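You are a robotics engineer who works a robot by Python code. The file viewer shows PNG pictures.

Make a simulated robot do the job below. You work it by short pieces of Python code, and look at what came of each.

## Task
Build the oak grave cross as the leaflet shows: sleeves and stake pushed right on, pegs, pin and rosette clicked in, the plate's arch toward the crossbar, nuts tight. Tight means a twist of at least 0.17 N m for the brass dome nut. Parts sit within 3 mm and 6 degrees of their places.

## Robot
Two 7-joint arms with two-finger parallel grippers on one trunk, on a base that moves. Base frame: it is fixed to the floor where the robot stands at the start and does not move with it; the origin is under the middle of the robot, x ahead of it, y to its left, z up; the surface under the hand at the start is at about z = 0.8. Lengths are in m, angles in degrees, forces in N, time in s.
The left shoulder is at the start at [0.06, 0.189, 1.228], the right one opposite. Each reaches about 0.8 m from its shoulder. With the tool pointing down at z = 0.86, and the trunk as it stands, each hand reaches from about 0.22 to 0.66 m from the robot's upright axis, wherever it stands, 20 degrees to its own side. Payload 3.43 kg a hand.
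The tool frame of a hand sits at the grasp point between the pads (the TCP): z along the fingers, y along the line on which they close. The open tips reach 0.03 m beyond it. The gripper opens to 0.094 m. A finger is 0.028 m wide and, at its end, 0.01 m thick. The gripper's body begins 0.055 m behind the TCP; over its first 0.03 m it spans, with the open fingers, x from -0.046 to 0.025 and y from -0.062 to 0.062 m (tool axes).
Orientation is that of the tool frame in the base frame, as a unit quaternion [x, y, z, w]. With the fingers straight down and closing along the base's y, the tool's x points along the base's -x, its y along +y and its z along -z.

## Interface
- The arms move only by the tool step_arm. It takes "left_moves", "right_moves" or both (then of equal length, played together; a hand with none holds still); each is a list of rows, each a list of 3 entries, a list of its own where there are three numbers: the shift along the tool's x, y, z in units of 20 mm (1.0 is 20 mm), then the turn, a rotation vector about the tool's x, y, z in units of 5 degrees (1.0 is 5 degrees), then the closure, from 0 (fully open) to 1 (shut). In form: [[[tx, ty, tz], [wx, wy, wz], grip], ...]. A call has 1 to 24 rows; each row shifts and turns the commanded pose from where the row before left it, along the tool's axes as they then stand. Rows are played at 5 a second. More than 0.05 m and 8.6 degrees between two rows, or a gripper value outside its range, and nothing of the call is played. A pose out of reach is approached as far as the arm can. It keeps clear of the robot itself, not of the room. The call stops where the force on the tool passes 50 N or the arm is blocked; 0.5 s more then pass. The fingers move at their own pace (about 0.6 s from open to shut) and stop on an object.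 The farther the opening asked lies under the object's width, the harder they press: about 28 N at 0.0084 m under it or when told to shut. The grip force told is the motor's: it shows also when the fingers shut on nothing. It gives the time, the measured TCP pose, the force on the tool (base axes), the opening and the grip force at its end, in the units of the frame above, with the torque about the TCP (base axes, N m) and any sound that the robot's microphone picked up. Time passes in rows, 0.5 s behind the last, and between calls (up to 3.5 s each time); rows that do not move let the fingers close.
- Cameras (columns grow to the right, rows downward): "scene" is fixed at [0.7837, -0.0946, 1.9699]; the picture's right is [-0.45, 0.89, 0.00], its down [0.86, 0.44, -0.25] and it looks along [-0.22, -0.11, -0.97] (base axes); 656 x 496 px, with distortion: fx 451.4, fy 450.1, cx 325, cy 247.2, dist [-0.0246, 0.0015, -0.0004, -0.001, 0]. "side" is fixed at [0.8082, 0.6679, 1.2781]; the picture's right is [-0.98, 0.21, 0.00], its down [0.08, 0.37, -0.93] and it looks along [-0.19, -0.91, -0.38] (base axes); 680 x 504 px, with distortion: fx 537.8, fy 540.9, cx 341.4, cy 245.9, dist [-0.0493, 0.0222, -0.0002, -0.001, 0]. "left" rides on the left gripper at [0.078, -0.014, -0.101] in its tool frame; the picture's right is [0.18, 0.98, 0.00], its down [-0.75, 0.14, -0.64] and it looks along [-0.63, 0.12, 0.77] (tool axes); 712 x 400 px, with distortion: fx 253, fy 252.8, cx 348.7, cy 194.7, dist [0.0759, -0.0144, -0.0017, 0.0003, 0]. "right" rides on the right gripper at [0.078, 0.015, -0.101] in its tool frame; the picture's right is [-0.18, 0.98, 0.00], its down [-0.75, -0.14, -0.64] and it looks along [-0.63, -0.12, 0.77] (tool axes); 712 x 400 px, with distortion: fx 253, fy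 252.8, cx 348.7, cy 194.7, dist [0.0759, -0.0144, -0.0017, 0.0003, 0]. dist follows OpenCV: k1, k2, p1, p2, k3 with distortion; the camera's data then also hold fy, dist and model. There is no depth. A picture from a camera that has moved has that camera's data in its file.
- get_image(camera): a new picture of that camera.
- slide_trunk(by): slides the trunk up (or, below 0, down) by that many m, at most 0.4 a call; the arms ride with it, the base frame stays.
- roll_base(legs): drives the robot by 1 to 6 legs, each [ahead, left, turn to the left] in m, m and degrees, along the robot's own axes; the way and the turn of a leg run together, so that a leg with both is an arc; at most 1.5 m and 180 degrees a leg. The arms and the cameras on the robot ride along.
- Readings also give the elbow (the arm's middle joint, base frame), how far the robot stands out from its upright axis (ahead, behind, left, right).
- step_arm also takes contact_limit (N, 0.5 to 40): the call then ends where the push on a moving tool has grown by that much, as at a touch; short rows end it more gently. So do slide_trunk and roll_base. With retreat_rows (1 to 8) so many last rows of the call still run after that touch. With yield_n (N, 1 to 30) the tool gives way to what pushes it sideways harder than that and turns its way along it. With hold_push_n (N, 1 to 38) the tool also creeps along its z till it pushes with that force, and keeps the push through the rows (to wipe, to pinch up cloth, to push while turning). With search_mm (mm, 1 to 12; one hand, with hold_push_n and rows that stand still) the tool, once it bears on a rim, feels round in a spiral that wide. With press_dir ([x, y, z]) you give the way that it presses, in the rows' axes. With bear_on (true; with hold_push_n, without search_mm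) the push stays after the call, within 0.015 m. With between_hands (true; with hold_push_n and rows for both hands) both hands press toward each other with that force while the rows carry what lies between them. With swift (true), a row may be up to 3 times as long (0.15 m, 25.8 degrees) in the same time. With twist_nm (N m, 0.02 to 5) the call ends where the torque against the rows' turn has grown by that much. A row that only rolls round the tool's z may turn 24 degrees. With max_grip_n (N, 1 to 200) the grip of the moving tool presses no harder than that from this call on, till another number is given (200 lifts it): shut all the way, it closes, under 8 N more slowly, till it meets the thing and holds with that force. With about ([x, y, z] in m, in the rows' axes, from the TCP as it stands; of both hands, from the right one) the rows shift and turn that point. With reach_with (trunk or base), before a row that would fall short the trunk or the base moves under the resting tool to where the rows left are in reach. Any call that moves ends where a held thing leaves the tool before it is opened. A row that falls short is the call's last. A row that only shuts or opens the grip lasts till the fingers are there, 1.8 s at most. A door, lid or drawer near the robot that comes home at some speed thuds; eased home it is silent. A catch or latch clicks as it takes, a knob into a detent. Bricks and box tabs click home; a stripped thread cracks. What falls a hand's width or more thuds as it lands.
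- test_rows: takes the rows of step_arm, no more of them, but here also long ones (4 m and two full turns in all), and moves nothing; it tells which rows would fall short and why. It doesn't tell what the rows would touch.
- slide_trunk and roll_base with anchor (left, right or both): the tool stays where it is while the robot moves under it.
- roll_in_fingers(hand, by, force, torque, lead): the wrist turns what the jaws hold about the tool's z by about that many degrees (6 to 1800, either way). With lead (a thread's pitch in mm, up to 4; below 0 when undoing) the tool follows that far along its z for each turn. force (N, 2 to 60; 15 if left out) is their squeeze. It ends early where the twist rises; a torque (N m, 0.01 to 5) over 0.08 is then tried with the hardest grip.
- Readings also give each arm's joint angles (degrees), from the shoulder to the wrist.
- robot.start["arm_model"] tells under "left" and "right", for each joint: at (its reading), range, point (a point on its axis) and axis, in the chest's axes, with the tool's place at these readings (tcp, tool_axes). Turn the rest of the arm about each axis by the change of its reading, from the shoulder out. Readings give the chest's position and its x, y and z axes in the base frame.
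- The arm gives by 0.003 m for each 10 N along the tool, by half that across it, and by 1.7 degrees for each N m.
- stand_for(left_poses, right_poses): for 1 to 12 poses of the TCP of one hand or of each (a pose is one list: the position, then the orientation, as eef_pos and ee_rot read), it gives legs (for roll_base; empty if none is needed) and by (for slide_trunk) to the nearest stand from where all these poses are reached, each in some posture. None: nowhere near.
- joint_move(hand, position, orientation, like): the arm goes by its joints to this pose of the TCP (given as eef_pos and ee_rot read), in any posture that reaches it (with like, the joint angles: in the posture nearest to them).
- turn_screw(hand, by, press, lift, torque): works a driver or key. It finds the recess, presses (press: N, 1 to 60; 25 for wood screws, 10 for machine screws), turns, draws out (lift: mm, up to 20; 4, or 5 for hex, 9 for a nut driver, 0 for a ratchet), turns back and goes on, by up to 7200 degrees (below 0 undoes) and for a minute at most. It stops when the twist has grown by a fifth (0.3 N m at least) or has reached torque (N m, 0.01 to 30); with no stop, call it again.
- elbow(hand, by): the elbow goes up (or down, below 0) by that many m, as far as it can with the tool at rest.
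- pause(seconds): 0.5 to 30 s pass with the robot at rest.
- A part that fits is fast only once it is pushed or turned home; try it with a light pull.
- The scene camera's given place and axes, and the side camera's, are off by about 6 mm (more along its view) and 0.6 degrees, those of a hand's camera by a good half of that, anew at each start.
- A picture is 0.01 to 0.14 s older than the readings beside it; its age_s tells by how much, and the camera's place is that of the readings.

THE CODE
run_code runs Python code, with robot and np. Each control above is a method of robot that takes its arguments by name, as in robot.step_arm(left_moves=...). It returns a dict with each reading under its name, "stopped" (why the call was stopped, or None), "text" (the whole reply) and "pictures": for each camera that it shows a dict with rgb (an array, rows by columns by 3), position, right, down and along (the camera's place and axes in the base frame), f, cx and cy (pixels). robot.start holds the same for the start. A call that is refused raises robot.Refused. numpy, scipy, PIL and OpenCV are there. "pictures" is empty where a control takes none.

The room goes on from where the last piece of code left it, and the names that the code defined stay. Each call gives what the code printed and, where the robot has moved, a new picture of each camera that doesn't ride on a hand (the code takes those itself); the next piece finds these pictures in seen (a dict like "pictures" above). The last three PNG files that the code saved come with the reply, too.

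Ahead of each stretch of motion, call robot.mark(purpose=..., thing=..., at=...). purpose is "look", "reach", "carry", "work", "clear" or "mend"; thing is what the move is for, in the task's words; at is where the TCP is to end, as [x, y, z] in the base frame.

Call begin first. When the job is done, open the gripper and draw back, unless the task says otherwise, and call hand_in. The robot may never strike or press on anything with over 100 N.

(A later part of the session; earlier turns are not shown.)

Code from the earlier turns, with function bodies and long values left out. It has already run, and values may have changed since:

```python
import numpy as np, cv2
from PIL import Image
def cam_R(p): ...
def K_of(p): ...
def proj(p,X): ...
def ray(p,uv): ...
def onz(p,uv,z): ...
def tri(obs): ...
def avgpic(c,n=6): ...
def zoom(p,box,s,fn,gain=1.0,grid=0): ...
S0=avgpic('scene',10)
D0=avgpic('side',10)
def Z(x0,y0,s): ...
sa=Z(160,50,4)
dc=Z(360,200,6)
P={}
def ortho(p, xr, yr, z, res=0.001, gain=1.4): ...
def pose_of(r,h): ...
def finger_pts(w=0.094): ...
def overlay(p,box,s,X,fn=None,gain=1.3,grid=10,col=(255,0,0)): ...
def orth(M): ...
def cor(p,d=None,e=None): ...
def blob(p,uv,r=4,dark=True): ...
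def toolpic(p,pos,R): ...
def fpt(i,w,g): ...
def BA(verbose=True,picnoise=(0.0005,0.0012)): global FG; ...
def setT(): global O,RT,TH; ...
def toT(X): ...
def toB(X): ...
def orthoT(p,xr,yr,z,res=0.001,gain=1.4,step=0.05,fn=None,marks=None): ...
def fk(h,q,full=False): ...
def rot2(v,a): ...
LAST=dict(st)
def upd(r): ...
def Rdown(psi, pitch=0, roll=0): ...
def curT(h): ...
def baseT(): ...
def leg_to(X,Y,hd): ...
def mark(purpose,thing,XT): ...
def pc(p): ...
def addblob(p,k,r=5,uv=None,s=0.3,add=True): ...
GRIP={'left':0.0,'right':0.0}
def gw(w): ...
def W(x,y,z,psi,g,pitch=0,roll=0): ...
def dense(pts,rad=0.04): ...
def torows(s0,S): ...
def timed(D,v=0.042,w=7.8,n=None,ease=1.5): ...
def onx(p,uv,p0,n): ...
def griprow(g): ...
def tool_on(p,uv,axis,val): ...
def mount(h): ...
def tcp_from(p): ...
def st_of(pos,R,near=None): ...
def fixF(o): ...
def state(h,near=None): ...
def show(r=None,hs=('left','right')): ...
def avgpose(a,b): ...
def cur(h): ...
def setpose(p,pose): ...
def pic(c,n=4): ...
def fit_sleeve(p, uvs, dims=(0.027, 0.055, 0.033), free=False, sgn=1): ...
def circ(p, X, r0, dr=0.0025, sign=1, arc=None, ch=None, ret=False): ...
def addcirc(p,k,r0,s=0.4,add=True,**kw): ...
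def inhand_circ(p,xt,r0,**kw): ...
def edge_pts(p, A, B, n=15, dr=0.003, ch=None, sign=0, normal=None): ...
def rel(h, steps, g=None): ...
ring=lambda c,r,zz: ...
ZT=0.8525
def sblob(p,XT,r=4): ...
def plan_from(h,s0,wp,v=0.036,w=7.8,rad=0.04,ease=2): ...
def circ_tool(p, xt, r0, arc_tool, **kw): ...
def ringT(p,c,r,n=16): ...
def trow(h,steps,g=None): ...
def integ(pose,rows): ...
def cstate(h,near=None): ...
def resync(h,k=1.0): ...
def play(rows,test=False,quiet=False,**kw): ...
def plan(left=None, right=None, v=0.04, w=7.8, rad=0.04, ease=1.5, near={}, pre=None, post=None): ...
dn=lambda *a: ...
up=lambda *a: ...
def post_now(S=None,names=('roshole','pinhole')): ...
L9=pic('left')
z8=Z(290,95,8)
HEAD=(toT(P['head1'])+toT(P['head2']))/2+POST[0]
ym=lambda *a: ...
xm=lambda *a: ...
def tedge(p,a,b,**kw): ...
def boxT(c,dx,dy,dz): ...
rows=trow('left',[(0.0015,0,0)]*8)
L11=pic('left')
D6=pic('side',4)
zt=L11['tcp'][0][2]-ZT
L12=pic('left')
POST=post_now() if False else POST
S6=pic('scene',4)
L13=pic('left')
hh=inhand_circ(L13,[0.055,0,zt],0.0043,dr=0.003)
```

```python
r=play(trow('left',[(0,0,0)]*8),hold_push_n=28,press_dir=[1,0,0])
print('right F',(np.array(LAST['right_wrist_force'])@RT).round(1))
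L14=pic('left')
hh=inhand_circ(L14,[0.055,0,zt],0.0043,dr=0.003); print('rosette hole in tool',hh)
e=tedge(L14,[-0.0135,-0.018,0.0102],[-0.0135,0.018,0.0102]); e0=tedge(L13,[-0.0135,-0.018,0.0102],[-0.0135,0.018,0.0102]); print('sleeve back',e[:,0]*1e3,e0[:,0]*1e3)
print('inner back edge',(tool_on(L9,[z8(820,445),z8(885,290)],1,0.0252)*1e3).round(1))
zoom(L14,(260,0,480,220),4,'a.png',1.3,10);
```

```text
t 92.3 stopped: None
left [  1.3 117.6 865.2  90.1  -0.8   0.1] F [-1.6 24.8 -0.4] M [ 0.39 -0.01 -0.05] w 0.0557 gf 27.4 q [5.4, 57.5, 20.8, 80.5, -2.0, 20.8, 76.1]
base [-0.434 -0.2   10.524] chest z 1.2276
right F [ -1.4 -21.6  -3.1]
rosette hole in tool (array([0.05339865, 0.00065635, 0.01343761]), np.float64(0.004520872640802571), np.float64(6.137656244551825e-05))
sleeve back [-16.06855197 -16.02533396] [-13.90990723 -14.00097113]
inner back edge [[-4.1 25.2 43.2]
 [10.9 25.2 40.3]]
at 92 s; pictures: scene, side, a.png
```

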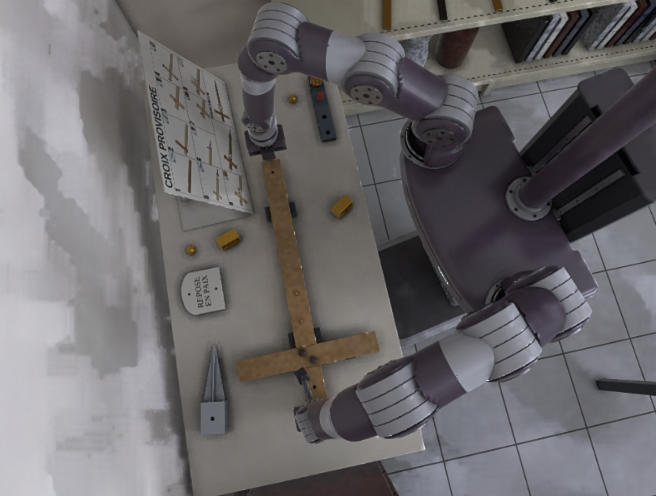

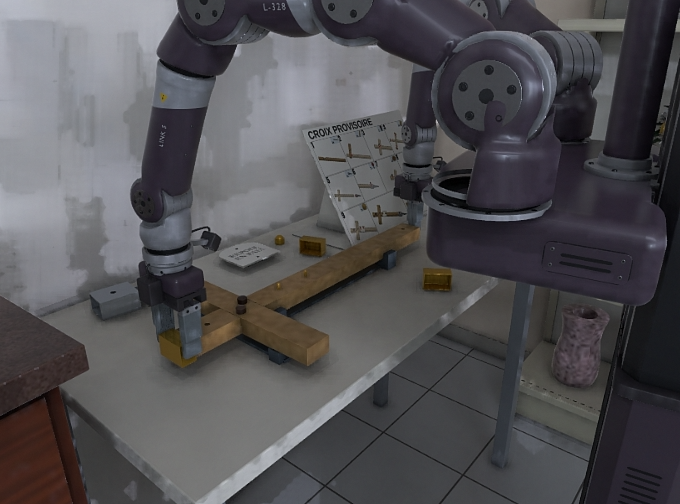

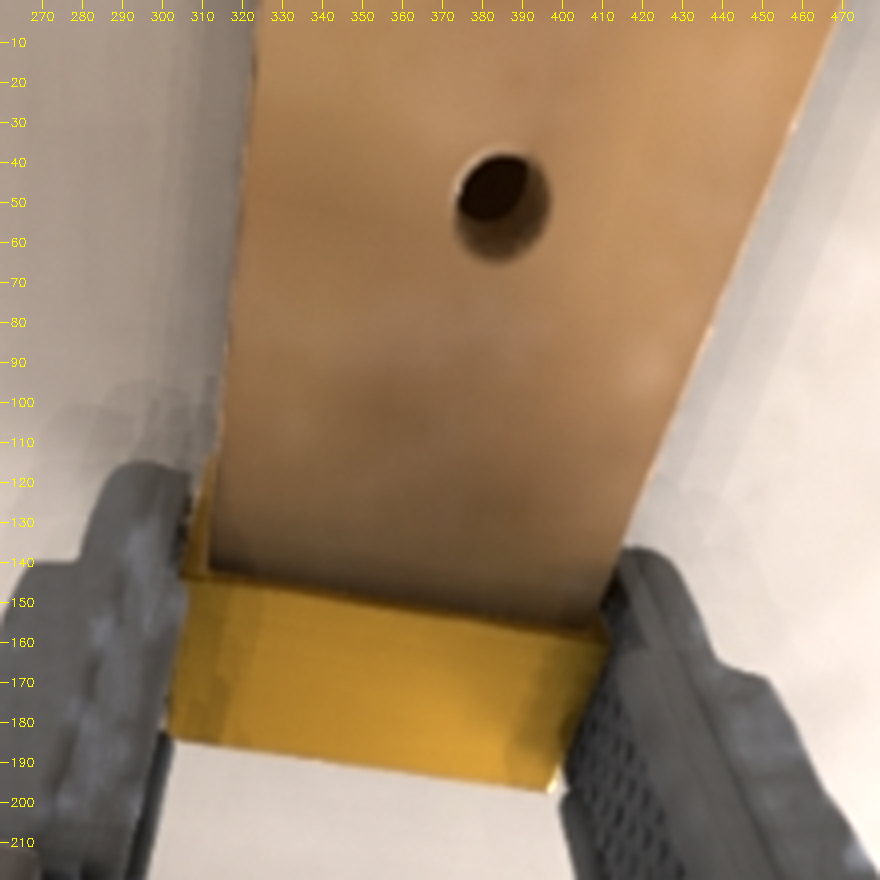

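```python
r=play(trow('left',[(-0.003,0,0)]*3+[(-0.001,0,0)]*4))
print('right F',(np.array(LAST['right_wrist_force'])@RT).round(1))
L15=pic('left')
hh=inhand_circ(L15,[0.054,0,zt],0.0043,dr=0.003); print('rosette hole in tool',hh)
S6=pic('scene',4); print((sblob(S6,toT(P['pinhole'])+POST[1])-sblob(S0,toT(P['pinhole'])))*1e3)
zoom(L15,(260,0,480,220),4,'a.png',1.3,10);
```

```text
left meas-cmd [-0.6 -7.   0. ]
t 94.0 stopped: None
left [  0.7 123.6 865.4  90.1  -0.4  -0. ] F [ 0.6  0.4 -1.3] M [-0.01 -0.04 -0.01] w 0.0555 gf 27.4 q [6.5, 57.8, 20.6, 80.0, -0.7, 21.4, 73.8]
base [-0.434 -0.2   10.524] chest z 1.2271
right F [-0.3 -3.9  0.3]
rosette hole in tool (array([0.0554396 , 0.00023542, 0.01340719]), np.float64(0.00451213883368801), np.float64(5.3133792931034114e-05))
[ 0.15859273 -3.24365277  0.        ]
at 94 s; pictures: scene, side, a.png
```

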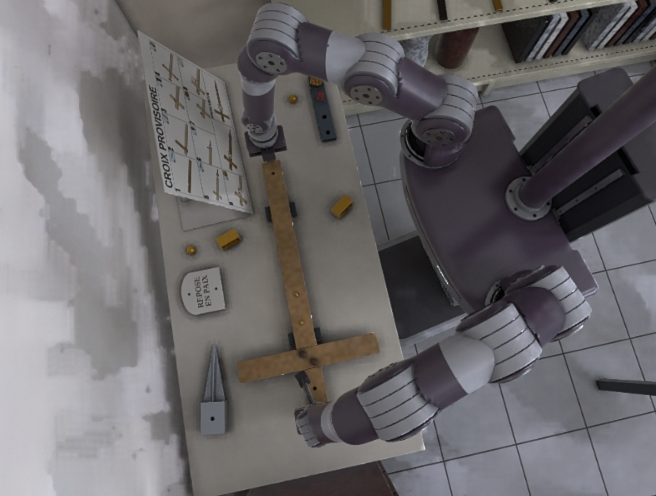

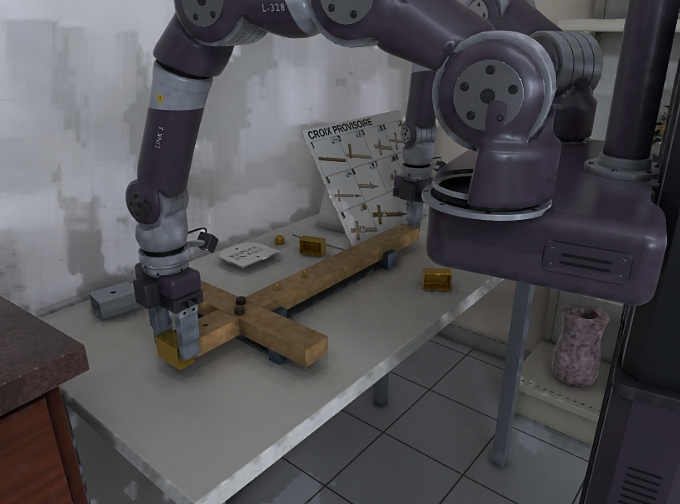

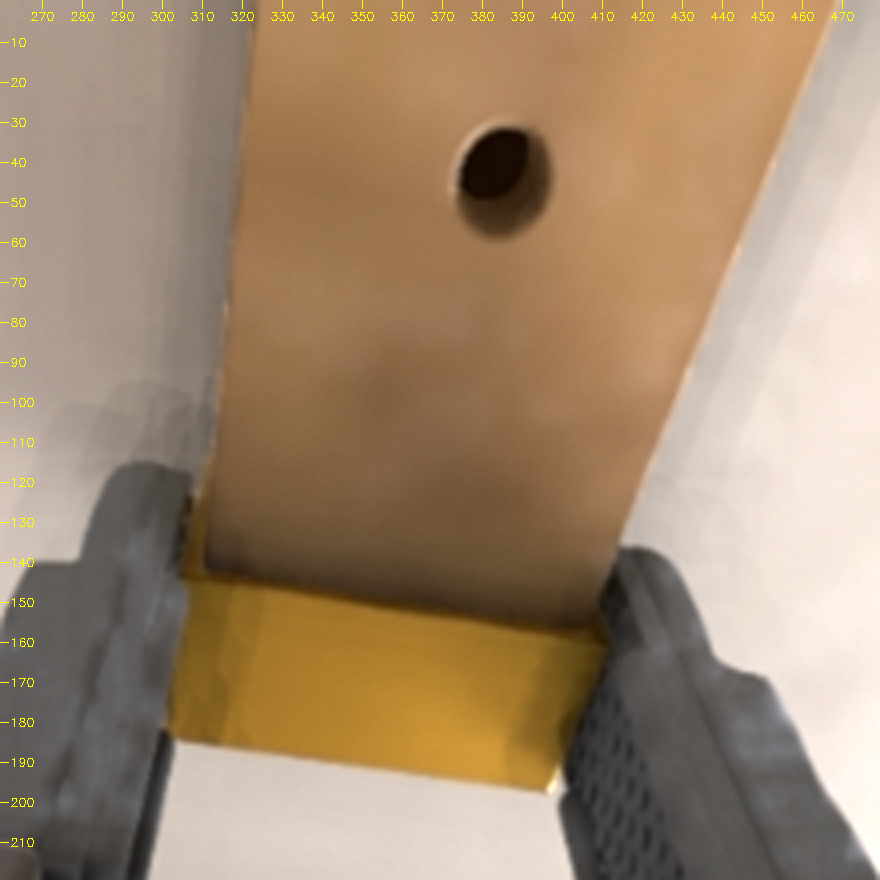

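```python
resync('left')
r=play(trow('left',[(-0.006,0,0),(-0.009,0,0),(-0.008,0,0),(-0.004,0,0),(0,0,0)]))
r=play(trow('left',[(0.002,0,0)]*4+[(0.004,0,0)]*5),contact_limit=7)
if not r['stopped']:
    r=play(trow('left',[(0,0,0)]*9),hold_push_n=18,press_dir=[1,0,0])
print('right F',(np.array(LAST['right_wrist_force'])@RT).round(1))
L16=pic('left')
hh=inhand_circ(L16,[0.054,0,zt],0.0043,dr=0.003); print('rosette hole in tool',hh)
e=tedge(L16,[-0.016,-0.018,0.0102],[-0.016,0.018,0.0102]); print('sleeve back',e[:,0]*1e3)
zoom(L16,(260,0,480,220),4,'a.png',1.3,10);
```

```text
left meas-cmd [0.7 0.1 0.3]
t 95.1 stopped: None
left [  1.3 150.6 865.9  90.2  -0.3  -0.1] F [ 0.2  0.5 -2.1] M [ 0.02 -0.04 -0.02] w 0.0555 gf 27.2 q [9.9, 59.2, 19.6, 77.9, -0.6, 23.2, 70.3]
base [-0.434 -0.2   10.524] chest z 1.2271
left meas-cmd [-0.9  0.5  0.4]
t 97.3 stopped: None
left [ -0.1 123.1 865.9  89.7  -0.   -0.1] F [-0.1 -0.3  0. ] M [ 0.03  0.02 -0.01] w 0.0555 gf 27.9 q [6.6, 57.8, 20.8, 79.8, 0.2, 21.6, 72.4]
base [-0.434 -0.2   10.524] chest z 1.2271
t 99.3 stopped: None
left [  1.2 119.6 865.5  90.   -0.6  -0. ] F [-2.8 17.5  0.7] M [0.35 0.03 0.14] w 0.0555 gf 27.3 q [5.8, 57.6, 21.0, 80.1, -1.5, 21.1, 75.1]
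base [-0.434 -0.2   10.524] chest z 1.2282
right F [ -0.2 -12.6  -0.7]
rosette hole in tool (array([0.05346461, 0.00031406, 0.01342197]), np.float64(0.004474601323055656), np.float64(5.64613328225042e-05))
sleeve back [-16.08584476 -16.02808995]
at 99 s; pictures: scene, side, a.png
```

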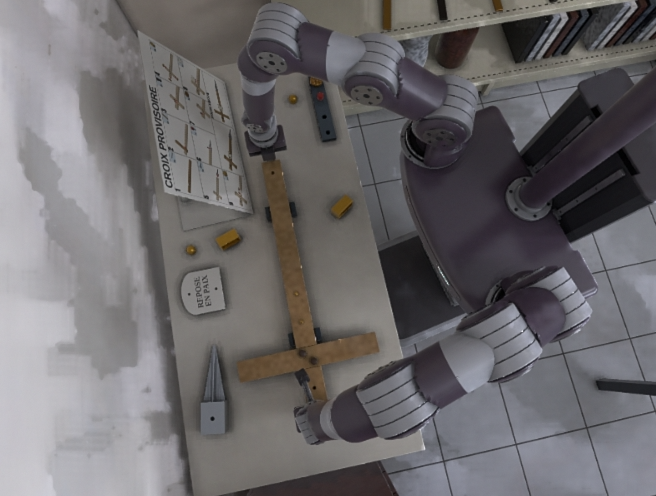

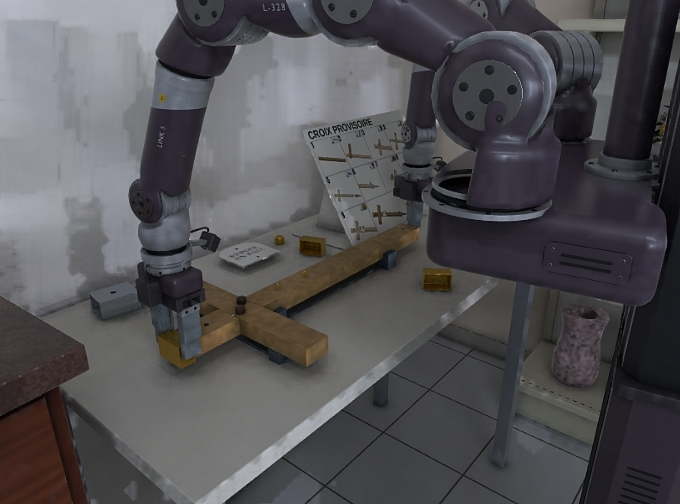

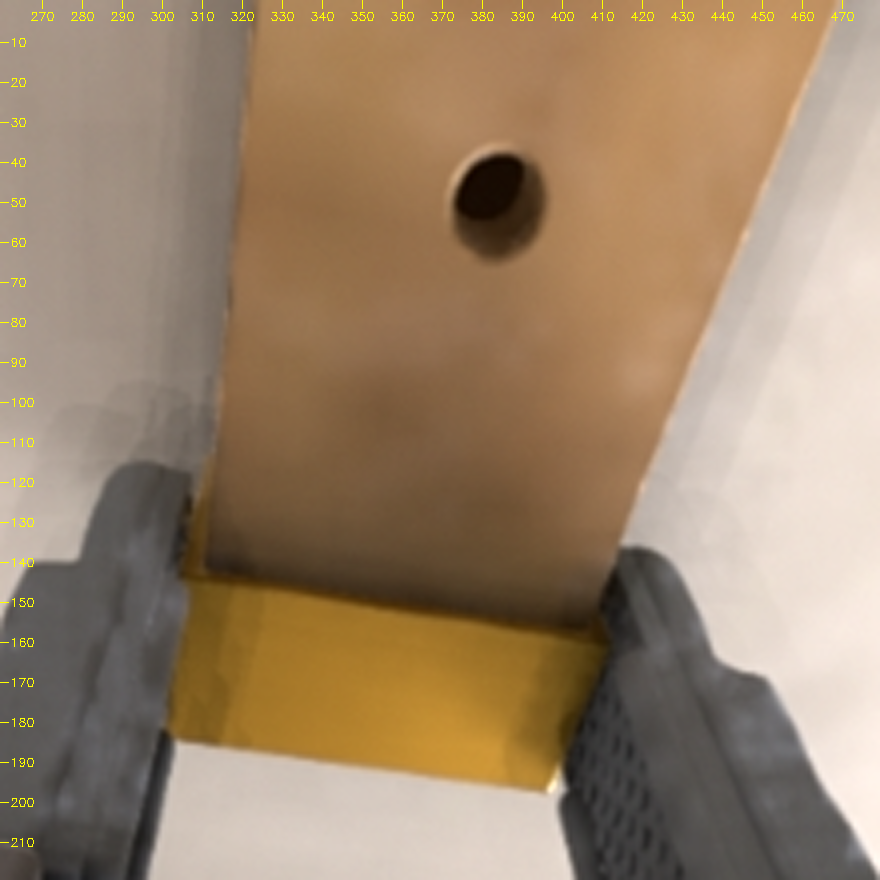

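```python
mark('clear','sleeve',[0,0.124,0.866])
g=gw(0.066)
r=play({'left_moves':trow('left',[(-0.002,0,0),(-0.002,0,0),(0,0,0)])['left_moves']+[griprow(g)]})
resync('left'); resync('right')
L17=pic('left')
hh=inhand_circ(L17,[0.054,0,zt],0.0043,dr=0.003); e=tedge(L17,[hh[0][0]-0.0695,-0.018,0.0108],[hh[0][0]-0.0695,0.018,0.0108]); print('hole',hh[0]*1e3,'sleeve back',e[:,0]*1e3)
zoom(L17,(260,0,480,220),4,'a.png',1.3,10)
Sc=cor(S0);Dc=cor(D0)
SLC=[tri([(Sc,sa(*a)),(Dc,dc(*b))]) for a,b in[((683,641),(377,409)),((745,579),(547,412)),((763,595),(551,450)),((700,657),(381,445))]]
for X,e in SLC: print((toT(X)*1e3).round(1),e)
orthoT(Sc,(-0.21,-0.11),(-0.42,-0.32),0.836,0.000125,1.5,0.01,'b.png')
def longrows(h,wps):
    s0=cstate(h,wps[0][3]); return {h+'_moves':torows(s0,wps)}
print(robot.test_rows(**longrows('right',[W(-0.02,-0.5,0.93,100,0),W(-0.16,-0.368,0.90,125,0),W(-0.16,-0.368,0.8465,125,0),W(-0.14,-0.3,0.92,100,0),W(-0.16,-0.15,0.92,50,0),W(-0.2,0,0.90,0,0),W(-0.2,0,0.866,0,0),W(-0.155,0,0.866,0,0)]))['text'])
```

```text
left meas-cmd [-0.5 -5.5 -0.3]
t 101.0 stopped: None
left [  0.7 118.1 865.3  90.   -0.1   0.2] F [-0.2 -0.3 -0.6] M [ 0.02 -0.    0.  ] w 0.0664 gf 0.0 q [6.1, 57.6, 21.1, 80.1, 0.4, 20.9, 73.1]
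base [-0.434 -0.2   10.524] chest z 1.2288
hole [50.85624455 -0.0334664  13.41909324] sleeve back [-19.67462461 -19.8034373 ]
[-130.7 -362.8  835.8] [array([ 0.4, -0.5]), array([-0.9,  0.2])]
[-178.4 -395.2  837.2] [array([ 0.1, -0.1]), array([-0.2,  0. ])]
[-187.7 -383.6  830.5] [array([-0.1,  0.1]), array([ 0.3, -0.1])]
[-139.7 -351.7  829.3] [array([ 0.4, -0.5]), array([-0.8,  0.2])]
every row is in reach
at 101 s; pictures: scene, side, a.png, b.png
```

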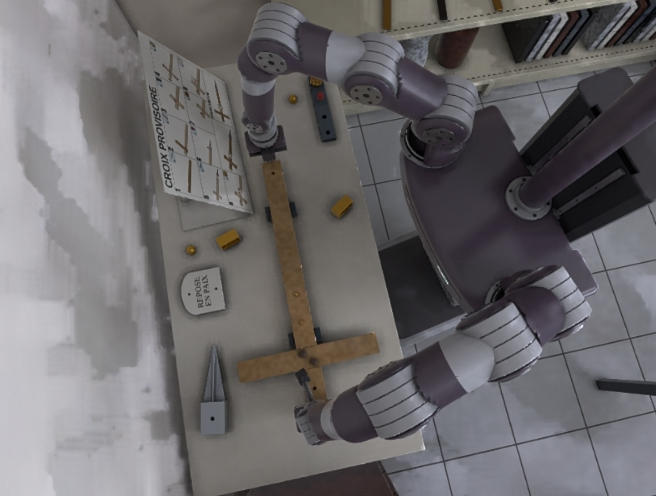

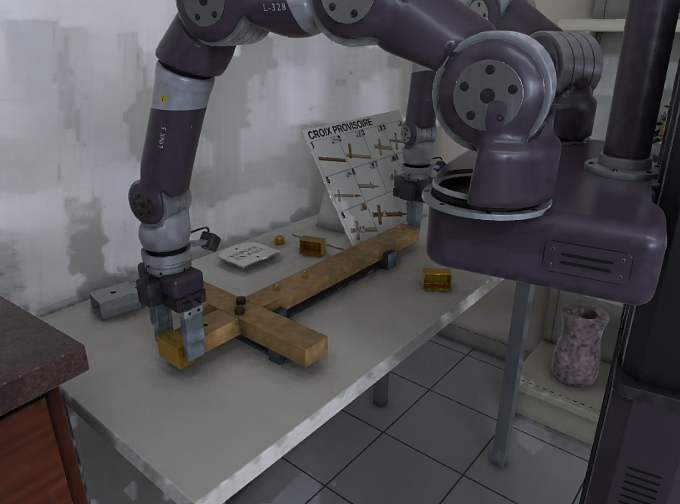

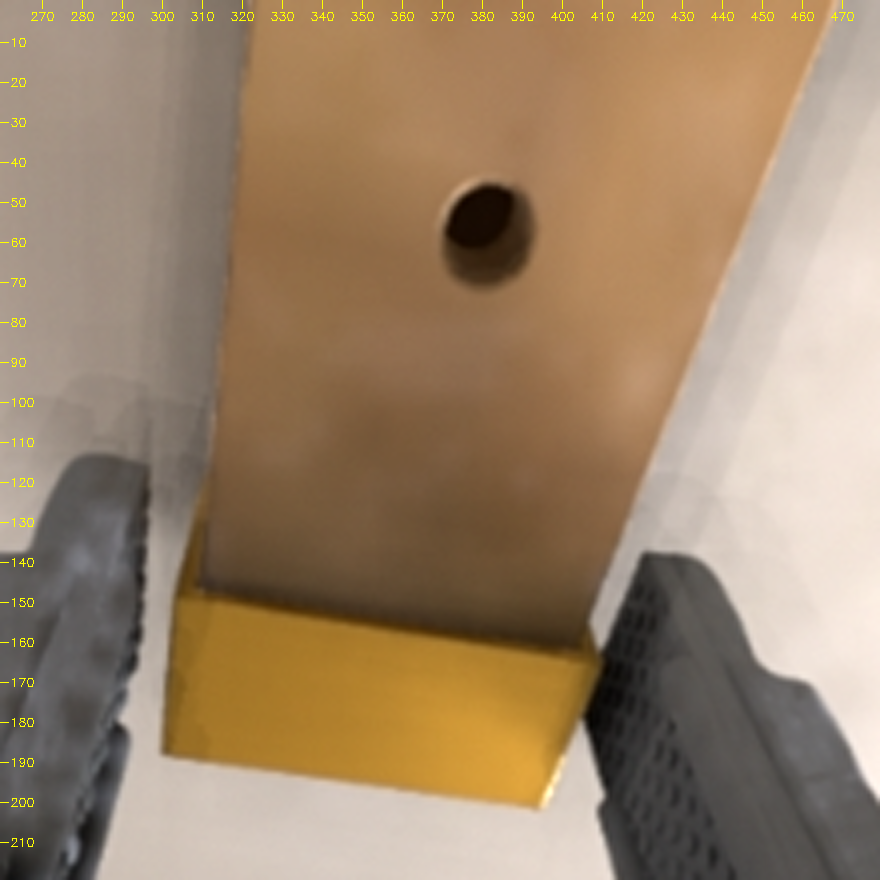

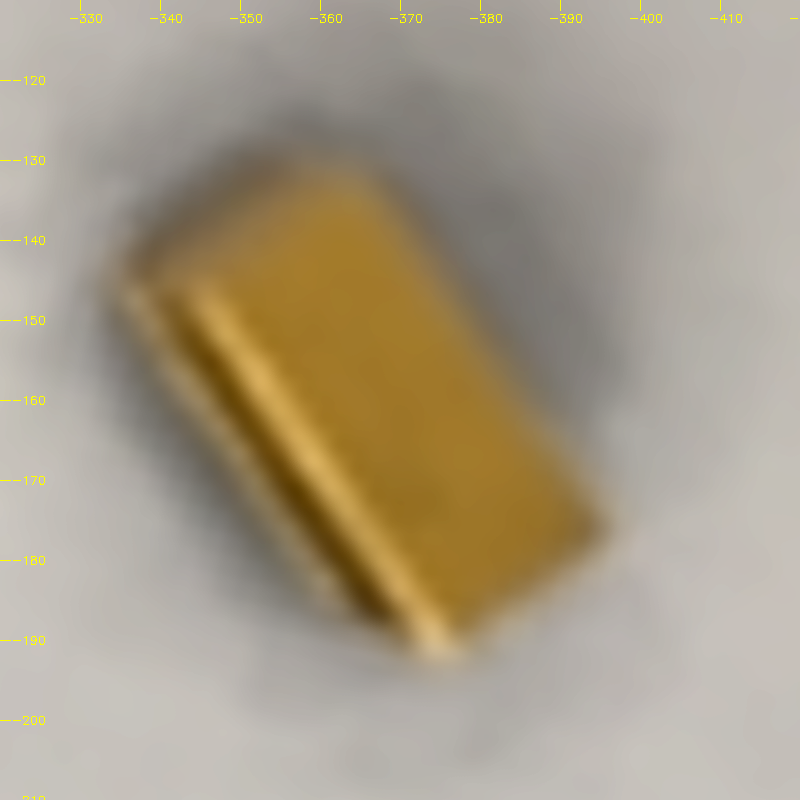

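```python
C_=np.array([-0.1614,-0.3688]); g=gw(0.072)
s=cstate('right',90)
mark('reach','sleeve',[C_[0],C_[1],0.885])
rows=plan(right=[W(s[0],s[1]-0.005,0.905,90,1),W(C_[0]+0.015,C_[1]-0.02,0.925,121,g),W(C_[0],C_[1],0.885,125.4,g)],rad=0.03,pre={'right':[np.array([0,-0.004,0.002])]},post={'right':dn(6,3)})
play(rows,test=True); r=play(rows)
R19=pic('right')
ZS=0.8363
def sleeve_fit(p,c,psi,ztop=ZS,fn=None):
    # refine centre and heading of a sleeve's top face from its four edges; psi = direction of its short axis
    c=np.array([c[0],c[1],ztop])
    for it in range(3):
        a=np.radians(psi); u=np.array([np.cos(a),np.sin(a),0]); v=np.array([-np.sin(a),np.cos(a),0])
        far,e1=edge_pts(p,toB(c+0.013*u+0.02*v),toB(c+0.013*u-0.02*v),ch=[1,0,-1],dr=0.005 if it==0 else 0.003)
        lft,e2=edge_pts(p,toB(c+0.0277*v-0.004*u),toB(c+0.0277*v+0.010*u),ch=[1,0,-1],dr=0.005 if it==0 else 0.003)
        rgt,e3=edge_pts(p,toB(c-0.0277*v+0.010*u),toB(c-0.0277*v-0.004*u),ch=[1,0,-1],dr=0.005 if it==0 else 0.003)
        c=c+u*far.mean()+v*(lft.mean()-rgt.mean())/2; psi+=np.degrees((far[1]-far[0])/0.04)
    print('sleeve',(c*1e3).round(1),'psi',round(psi,2),'width',round(55.4+(lft.mean()+rgt.mean())*1e3,1))
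    if fn: overlay(cor(p),(260,40,450,200),5,[toB(c+i*0.013*u+j*0.0277*v) for i in(-1,1) for j in(-1,1)],fn,1.3,20)
    return c,psi
Cc,Cpsi=sleeve_fit(R19,C_,125.4,fn='a.png')
```

```text
12 rows: every row is in reach
right meas-cmd [-1.2  3.6  0.1]
t 103.9 stopped: None
right [-162.6 -365.2  885.1  125.3    0.    -0.2] F [0.9 0.  0.8] M [-0.02 -0.01  0.  ] w 0.0722 gf 0.2 q [8.2, 46.3, 28.9, 133.2, 0.2, -28.4, -123.2]
base [-0.434 -0.2   10.524] chest z 1.228
sleeve [-162.  -370.5  836.3] psi 124.63 width 55.0
at 104 s; pictures: scene, side, a.png
```

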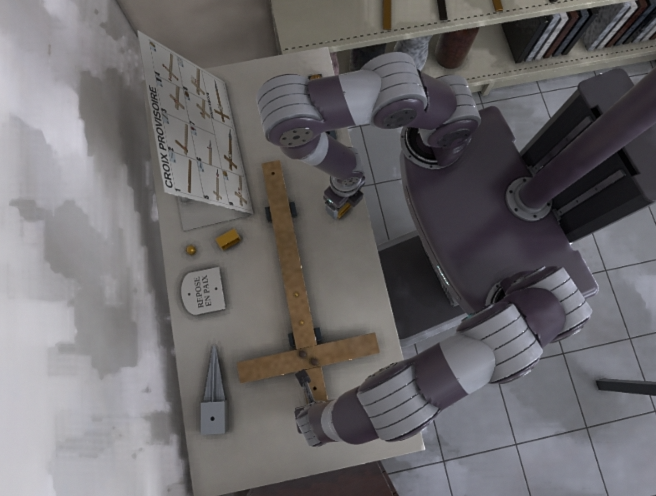

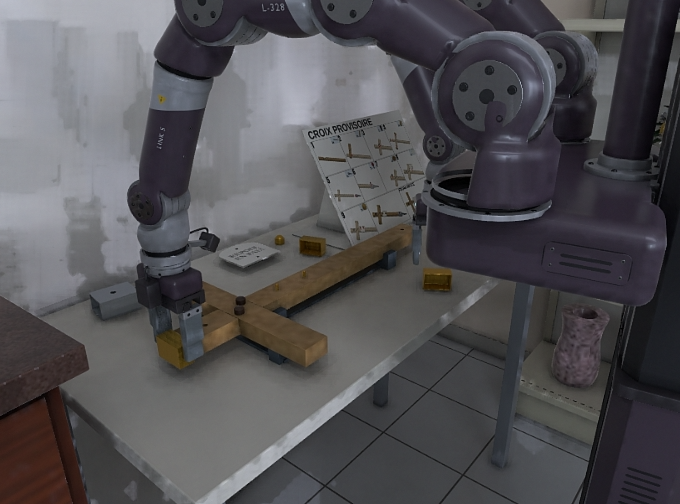

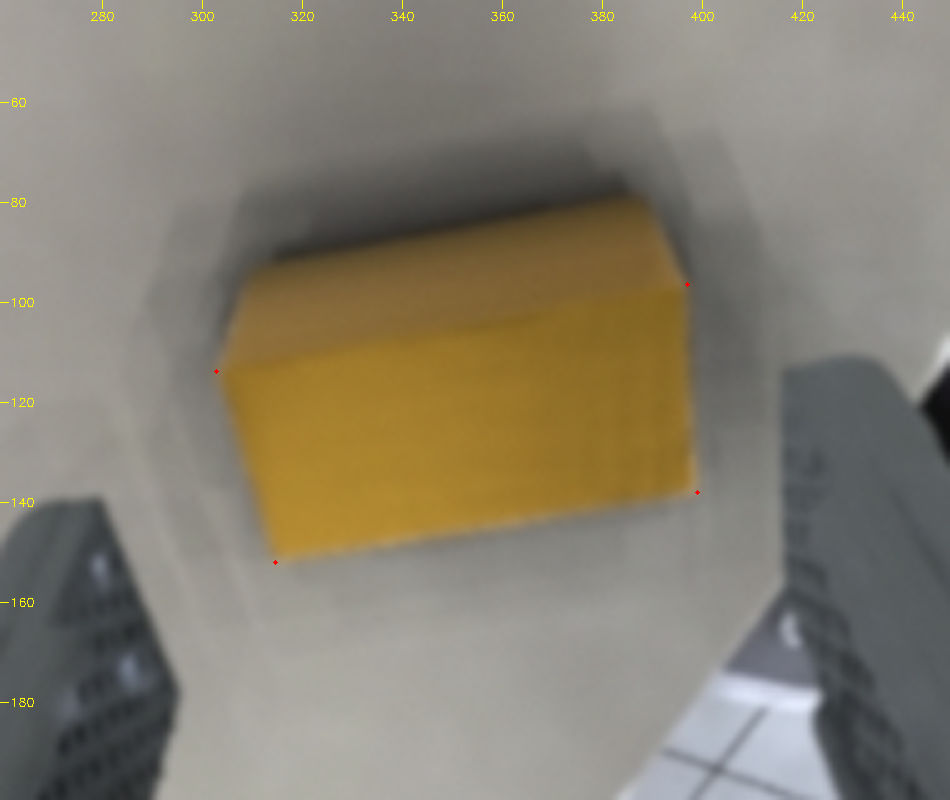

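```python
resync('right',0.8)
g=GRIP['right']
mark('reach','sleeve',[Cc[0],Cc[1],0.8465])
rows=plan(right=[W(Cc[0],Cc[1],0.868,Cpsi,g),W(Cc[0],Cc[1],0.8465,Cpsi,g)],v=0.016,ease=1,rad=0.01)
rows['right_moves']+=[griprow(g),griprow(1)]
r=play(rows)
R20=pic('right'); ZG=R20['tcp'][0][2]-ZS; print('top in tool',ZG)
cc,pp_=sleeve_fit(R20,Cc,Cpsi,fn='a.png'); pos,R=R20['tcp']; print('in tool',(toB(cc)-pos)@R*1e3,pp_-st_of(pos,R)[3])
S7=pic('scene',8)
def cross_now(S):
    out={}
    for nm,a,b in [('near+',(-0.05,0.021),(-0.15,0.021)),('near-',(-0.05,-0.029),(-0.15,-0.029)),('far+',(0.15,0.021),(0.05,0.021)),('far-',(0.15,-0.029),(0.05,-0.029)),('nearend',(-0.169,0.012),(-0.169,-0.02)),('farend',(0.169,0.012),(0.169,-0.02))]:
        o,e=edge_pts(S,toB([*a,ZT]),toB([*b,ZT]),ch=[1,0,-1],dr=0.007); d=np.array(b)-a; d/=np.linalg.norm(d); n=np.array([-d[1],d[0]])
        out[nm]=np.array([a+n*o[0],b+n*o[1]]); print(nm,(out[nm]*1e3).round(1).tolist())
    return out
CR=cross_now(S7)
orthoT(cor(S7),(-0.2,0.2),(-0.12,0.16),ZT,0.0004,1.5,0.02,'b.png');
```

```text
right meas-cmd [-0.2  0.3  1. ]
t 105.9 stopped: None
right [-162.2 -370.3  847.5  124.8   -0.1    0.2] F [ 0.4 -1.3  2.6] M [-0.04  0.05  0.01] w 0.0557 gf 28.1 q [10.1, 53.6, 31.3, 126.3, -0.3, -31.4, -124.1]
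base [-0.434 -0.2   10.524] chest z 1.228
top in tool 0.01117297128317185
sleeve [-161.6 -371.   836.3] psi 124.71 width 55.2
in tool [ 0.90303539 -0.00649478 11.17174806] -0.11653673317142932
near+ [[-50.0, 20.9], [-150.0, 20.5]]
near- [[-50.0, -28.9], [-150.0, -29.2]]
far+ [[150.0, 22.0], [50.0, 21.4]]
far- [[150.0, -27.5], [50.0, -28.3]]
nearend [[-168.9, 12.0], [-169.2, -20.0]]
farend [[169.6, 12.0], [170.0, -20.0]]
at 106 s; pictures: scene, side, a.png, b.png
```

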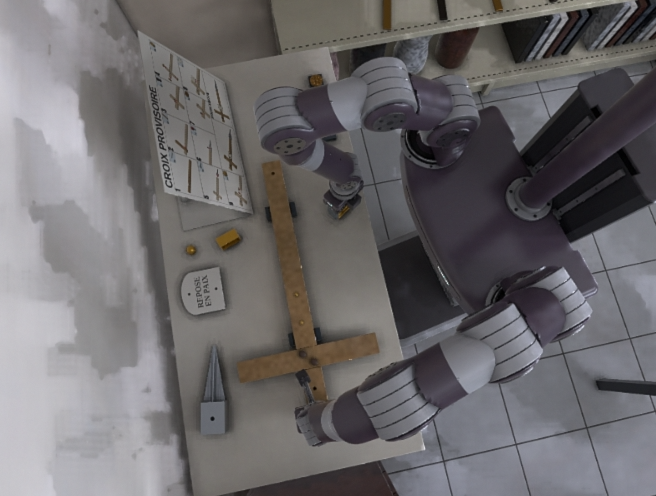

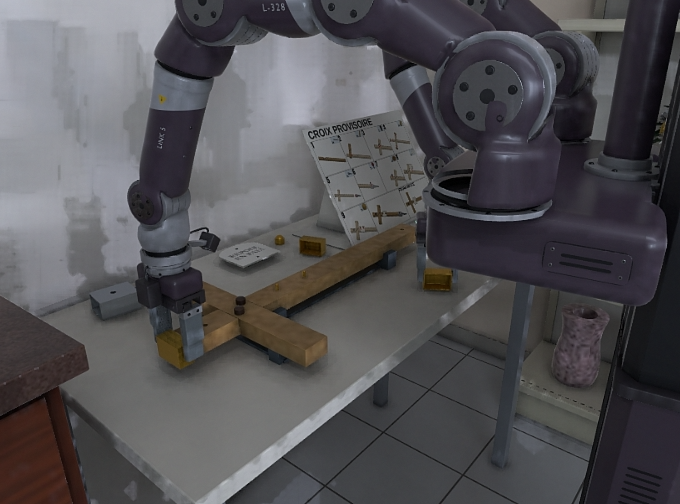

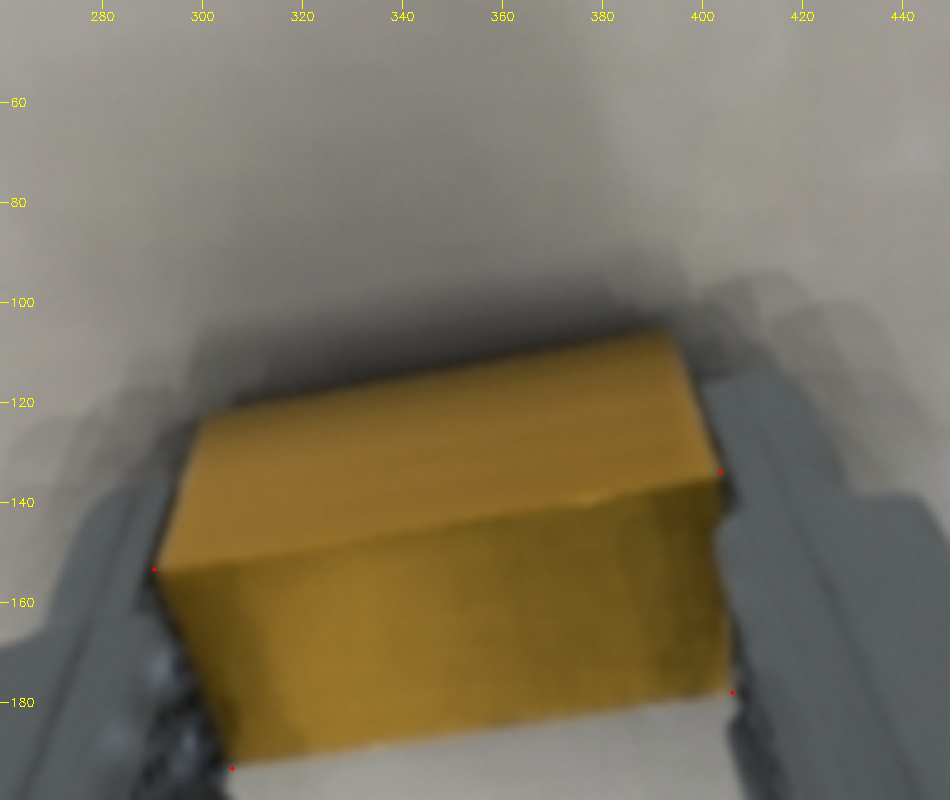

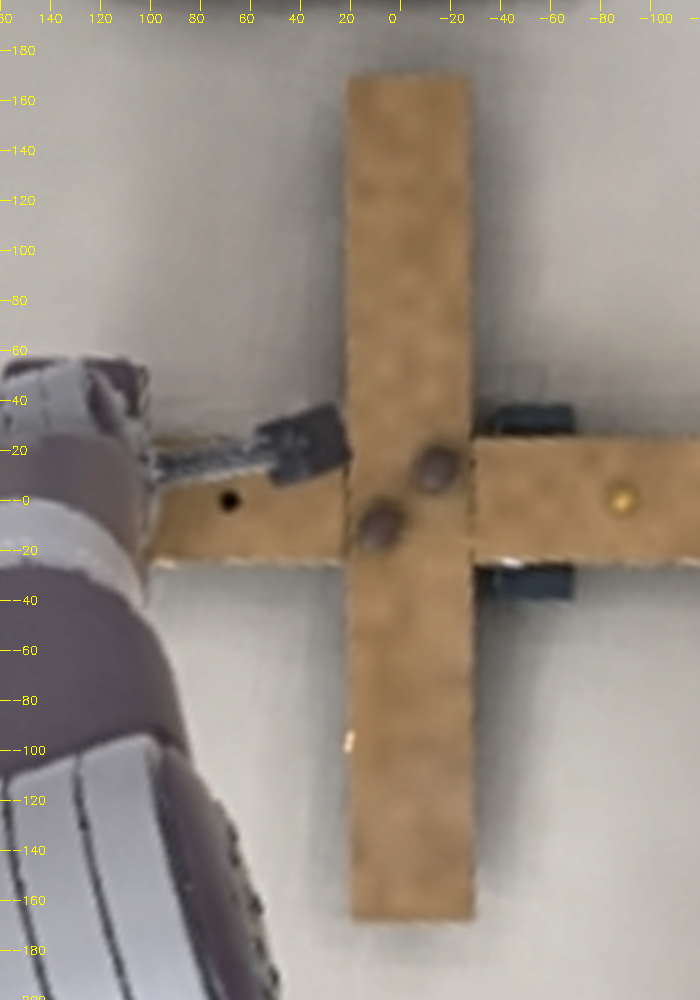

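```python
s=cstate('right',125); yn=-0.0044; zn=0.8668
rows=plan(right=[W(s[0]+0.005,s[1]+0.01,0.885,120,1),W(-0.145,-0.22,0.885,60,1),W(-0.20,-0.075,0.875,3,1),W(-0.208,yn,zn,0.3,1),W(-0.1872,yn,zn,0.3,1)],v=0.032,rad=[0.02,0.08,0.04,0.008],pre={'right':up(3,5,7)},post={'right':xm(4,3,2,2)},ease=1)
n=len(rows['right_moves']); print(n)
play(rows,test=True)
mark('carry','sleeve',[-0.1872,yn,zn])
r=play(rows)
R21=pic('right'); D7=pic('side',6)
zoom(R21,(260,80,460,260),5,'a.png',1.4,10); zoom(D7,(270,310,370,390),11,'b.png',1.8,10);
```

```text
26
26 rows: every row is in reach
right meas-cmd [-0.8 -0.8  0.3]
t 112.7 stopped: None
right [-188.    -5.2  867.1    0.3   -0.2   -0.2] F [ 0.3  0.1 -1.1] M [0.01 0.02 0.  ] w 0.0557 gf 27.9 q [-56.7, 59.0, 11.4, 95.5, -0.8, 13.8, 67.7]
base [-0.434 -0.2   10.524] chest z 1.225
at 113 s; pictures: scene, side, a.png, b.png
```

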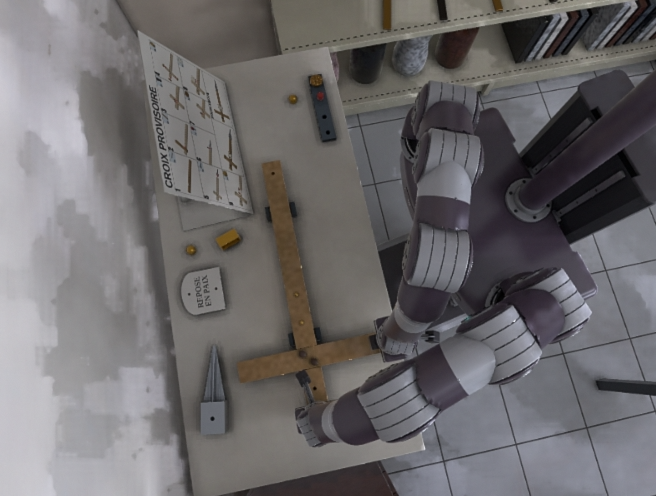

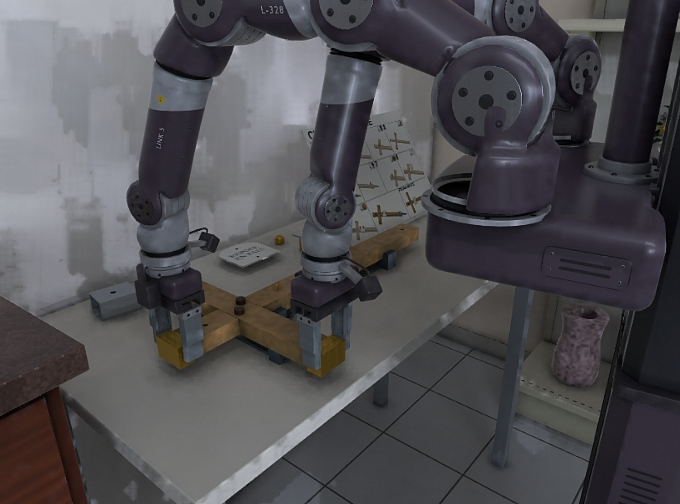

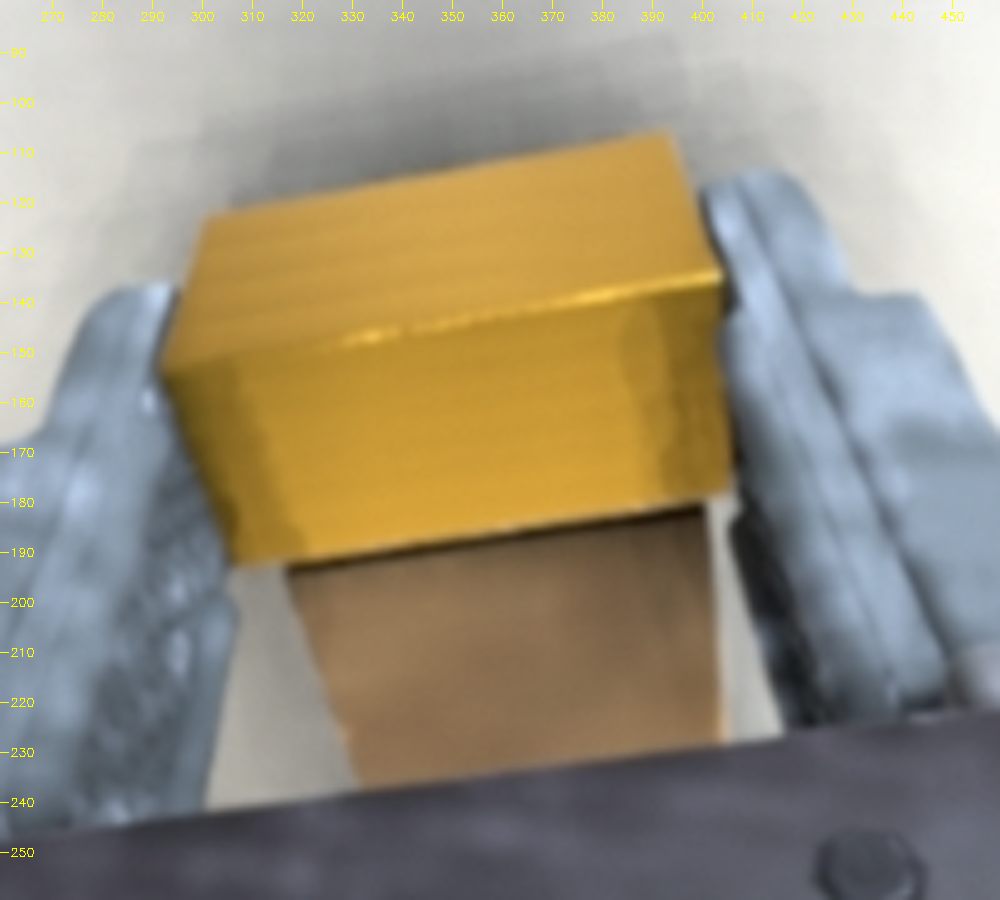

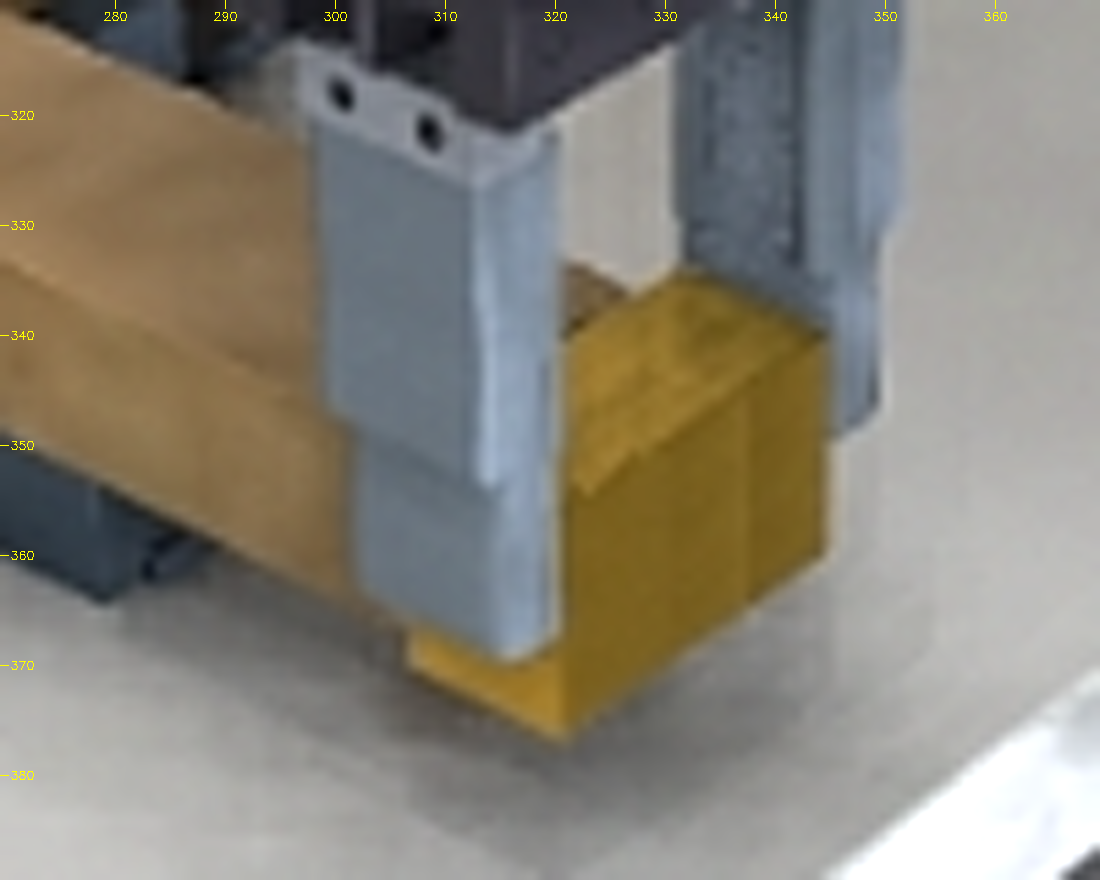

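```python
zt=R21['tcp'][0][2]-ZT
e1=tedge(R21,[-0.022,-0.024,zt],[-0.050,-0.024,zt],ch=[1,0,-1]); e2=tedge(R21,[-0.022,0.025,zt],[-0.05,0.025,zt],ch=[1,0,-1])
print('zt',zt,'bar centre',((e1+e2)/2*1e3).round(2),'width',((e2-e1)[:,1]*1e3).round(2))
print('bar end',(tedge(R21,[-0.0185,-0.018,zt],[-0.0185,0.018,zt],ch=[1,0,0],dr=0.0015)*1e3).round(1))
z5c=Z(260,80,5)
print('sleeve top',(tool_on(R21,[z5c(160,370),z5c(724,278),z5c(731,490),z5c(232,568)],2,0.011)*1e3).round(1))
pos,R=R21['tcp']; sc=toT(pos+R@np.array([0.0009,0,0.0285]))
for nm,a,b in [('bar bottom',[-0.155,0.0204,ZT-0.028],[-0.12,0.0204,ZT-0.028]),('bar top',[-0.15,0.0204,ZT],[-0.11,0.0204,ZT]),
   ('sleeve bottom side',sc+[-0.009,0.0276,-0.0175],sc+[0.009,0.0276,-0.0175]),('sleeve bottom back',sc+[-0.013,0.022,-0.0175],sc+[-0.013,-0.022,-0.0175]),('sleeve top back',sc+[-0.013,0.018,0.0175],sc+[-0.013,-0.018,0.0175])]:
    print(nm,(edge_pts(D7,toB(a),toB(b),normal=[0,0,1.],dr=0.004,ch=[1,0,-1] if 'bottom' in nm else None)[0]*1e3).round(2))
```

```text
zt 0.014594526916437811 bar centre [[-22.     1.03  14.6 ]
 [-50.     1.13  14.6 ]] width [48.71 49.38]
bar end [[-17.2 -18.   14.6]
 [-17.5  18.   14.6]]
sleeve top [[ 13.8 -27.   11. ]
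 [ 13.1  28.   11. ]
 [-11.8  27.6  11. ]
 [-11.9 -27.7  11. ]]
bar bottom [-1.36 -1.47]
bar top [ 1.57 -1.49]
sleeve bottom side [-0.18 -0.27]
sleeve bottom back [1.55 1.9 ]
sleeve top back [1.7  2.82]
at 113 s; pictures: none, as the robot has not moved
```

```python
mark('work','sleeve',[-0.158,yn,zn])
r=play(trow('right',[(-0.001,0.0009,0.0003)]+[(-0.002,0,0)]*3+[(-0.004,0,0)]*5),contact_limit=7)
if not r['stopped']:
    r=play(trow('right',[(0,0,0)]*10),hold_push_n=14,press_dir=[-1,0,0])
R22=pic('right'); D8=pic('side',6)
zoom(R22,(260,80,460,260),4,'a.png',1.4,10)
a=zoom(D7,(245,295,335,385),8,None,1.8,10); b=zoom(D8,(245,295,335,385),8,None,1.8,10)
c=zoom(D7,(360,225,450,285),8,None,1.8,10); d=zoom(D8,(360,225,450,285),8,None,1.8,10)
Image.fromarray(np.vstack([np.hstack([a,b]),np.hstack([c,d])])).save('b.png')
```

```text
right meas-cmd [-0.3  0.1 -0.2]
t 114.8 stopped: None
right [-160.7   -3.4  866.4    0.3   -0.2   -0.1] F [-0.4 -0.5 -1.3] M [ 0.02  0.01 -0.01] w 0.0557 gf 27.6 q [-53.3, 60.5, 10.4, 92.6, -0.6, 16.3, 64.1]
base [-0.434 -0.2   10.524] chest z 1.225
t 117.0 stopped: None
right [-157.4   -3.8  866.3    0.4    0.2    0.1] F [-14.2   2.5  -0.3] M [0.03 0.25 0.04] w 0.0557 gf 28.2 q [-52.5, 60.9, 10.2, 92.0, 0.9, 17.0, 61.8]
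base [-0.434 -0.2   10.524] chest z 1.2247
at 117 s; pictures: scene, side, a.png, b.png
```

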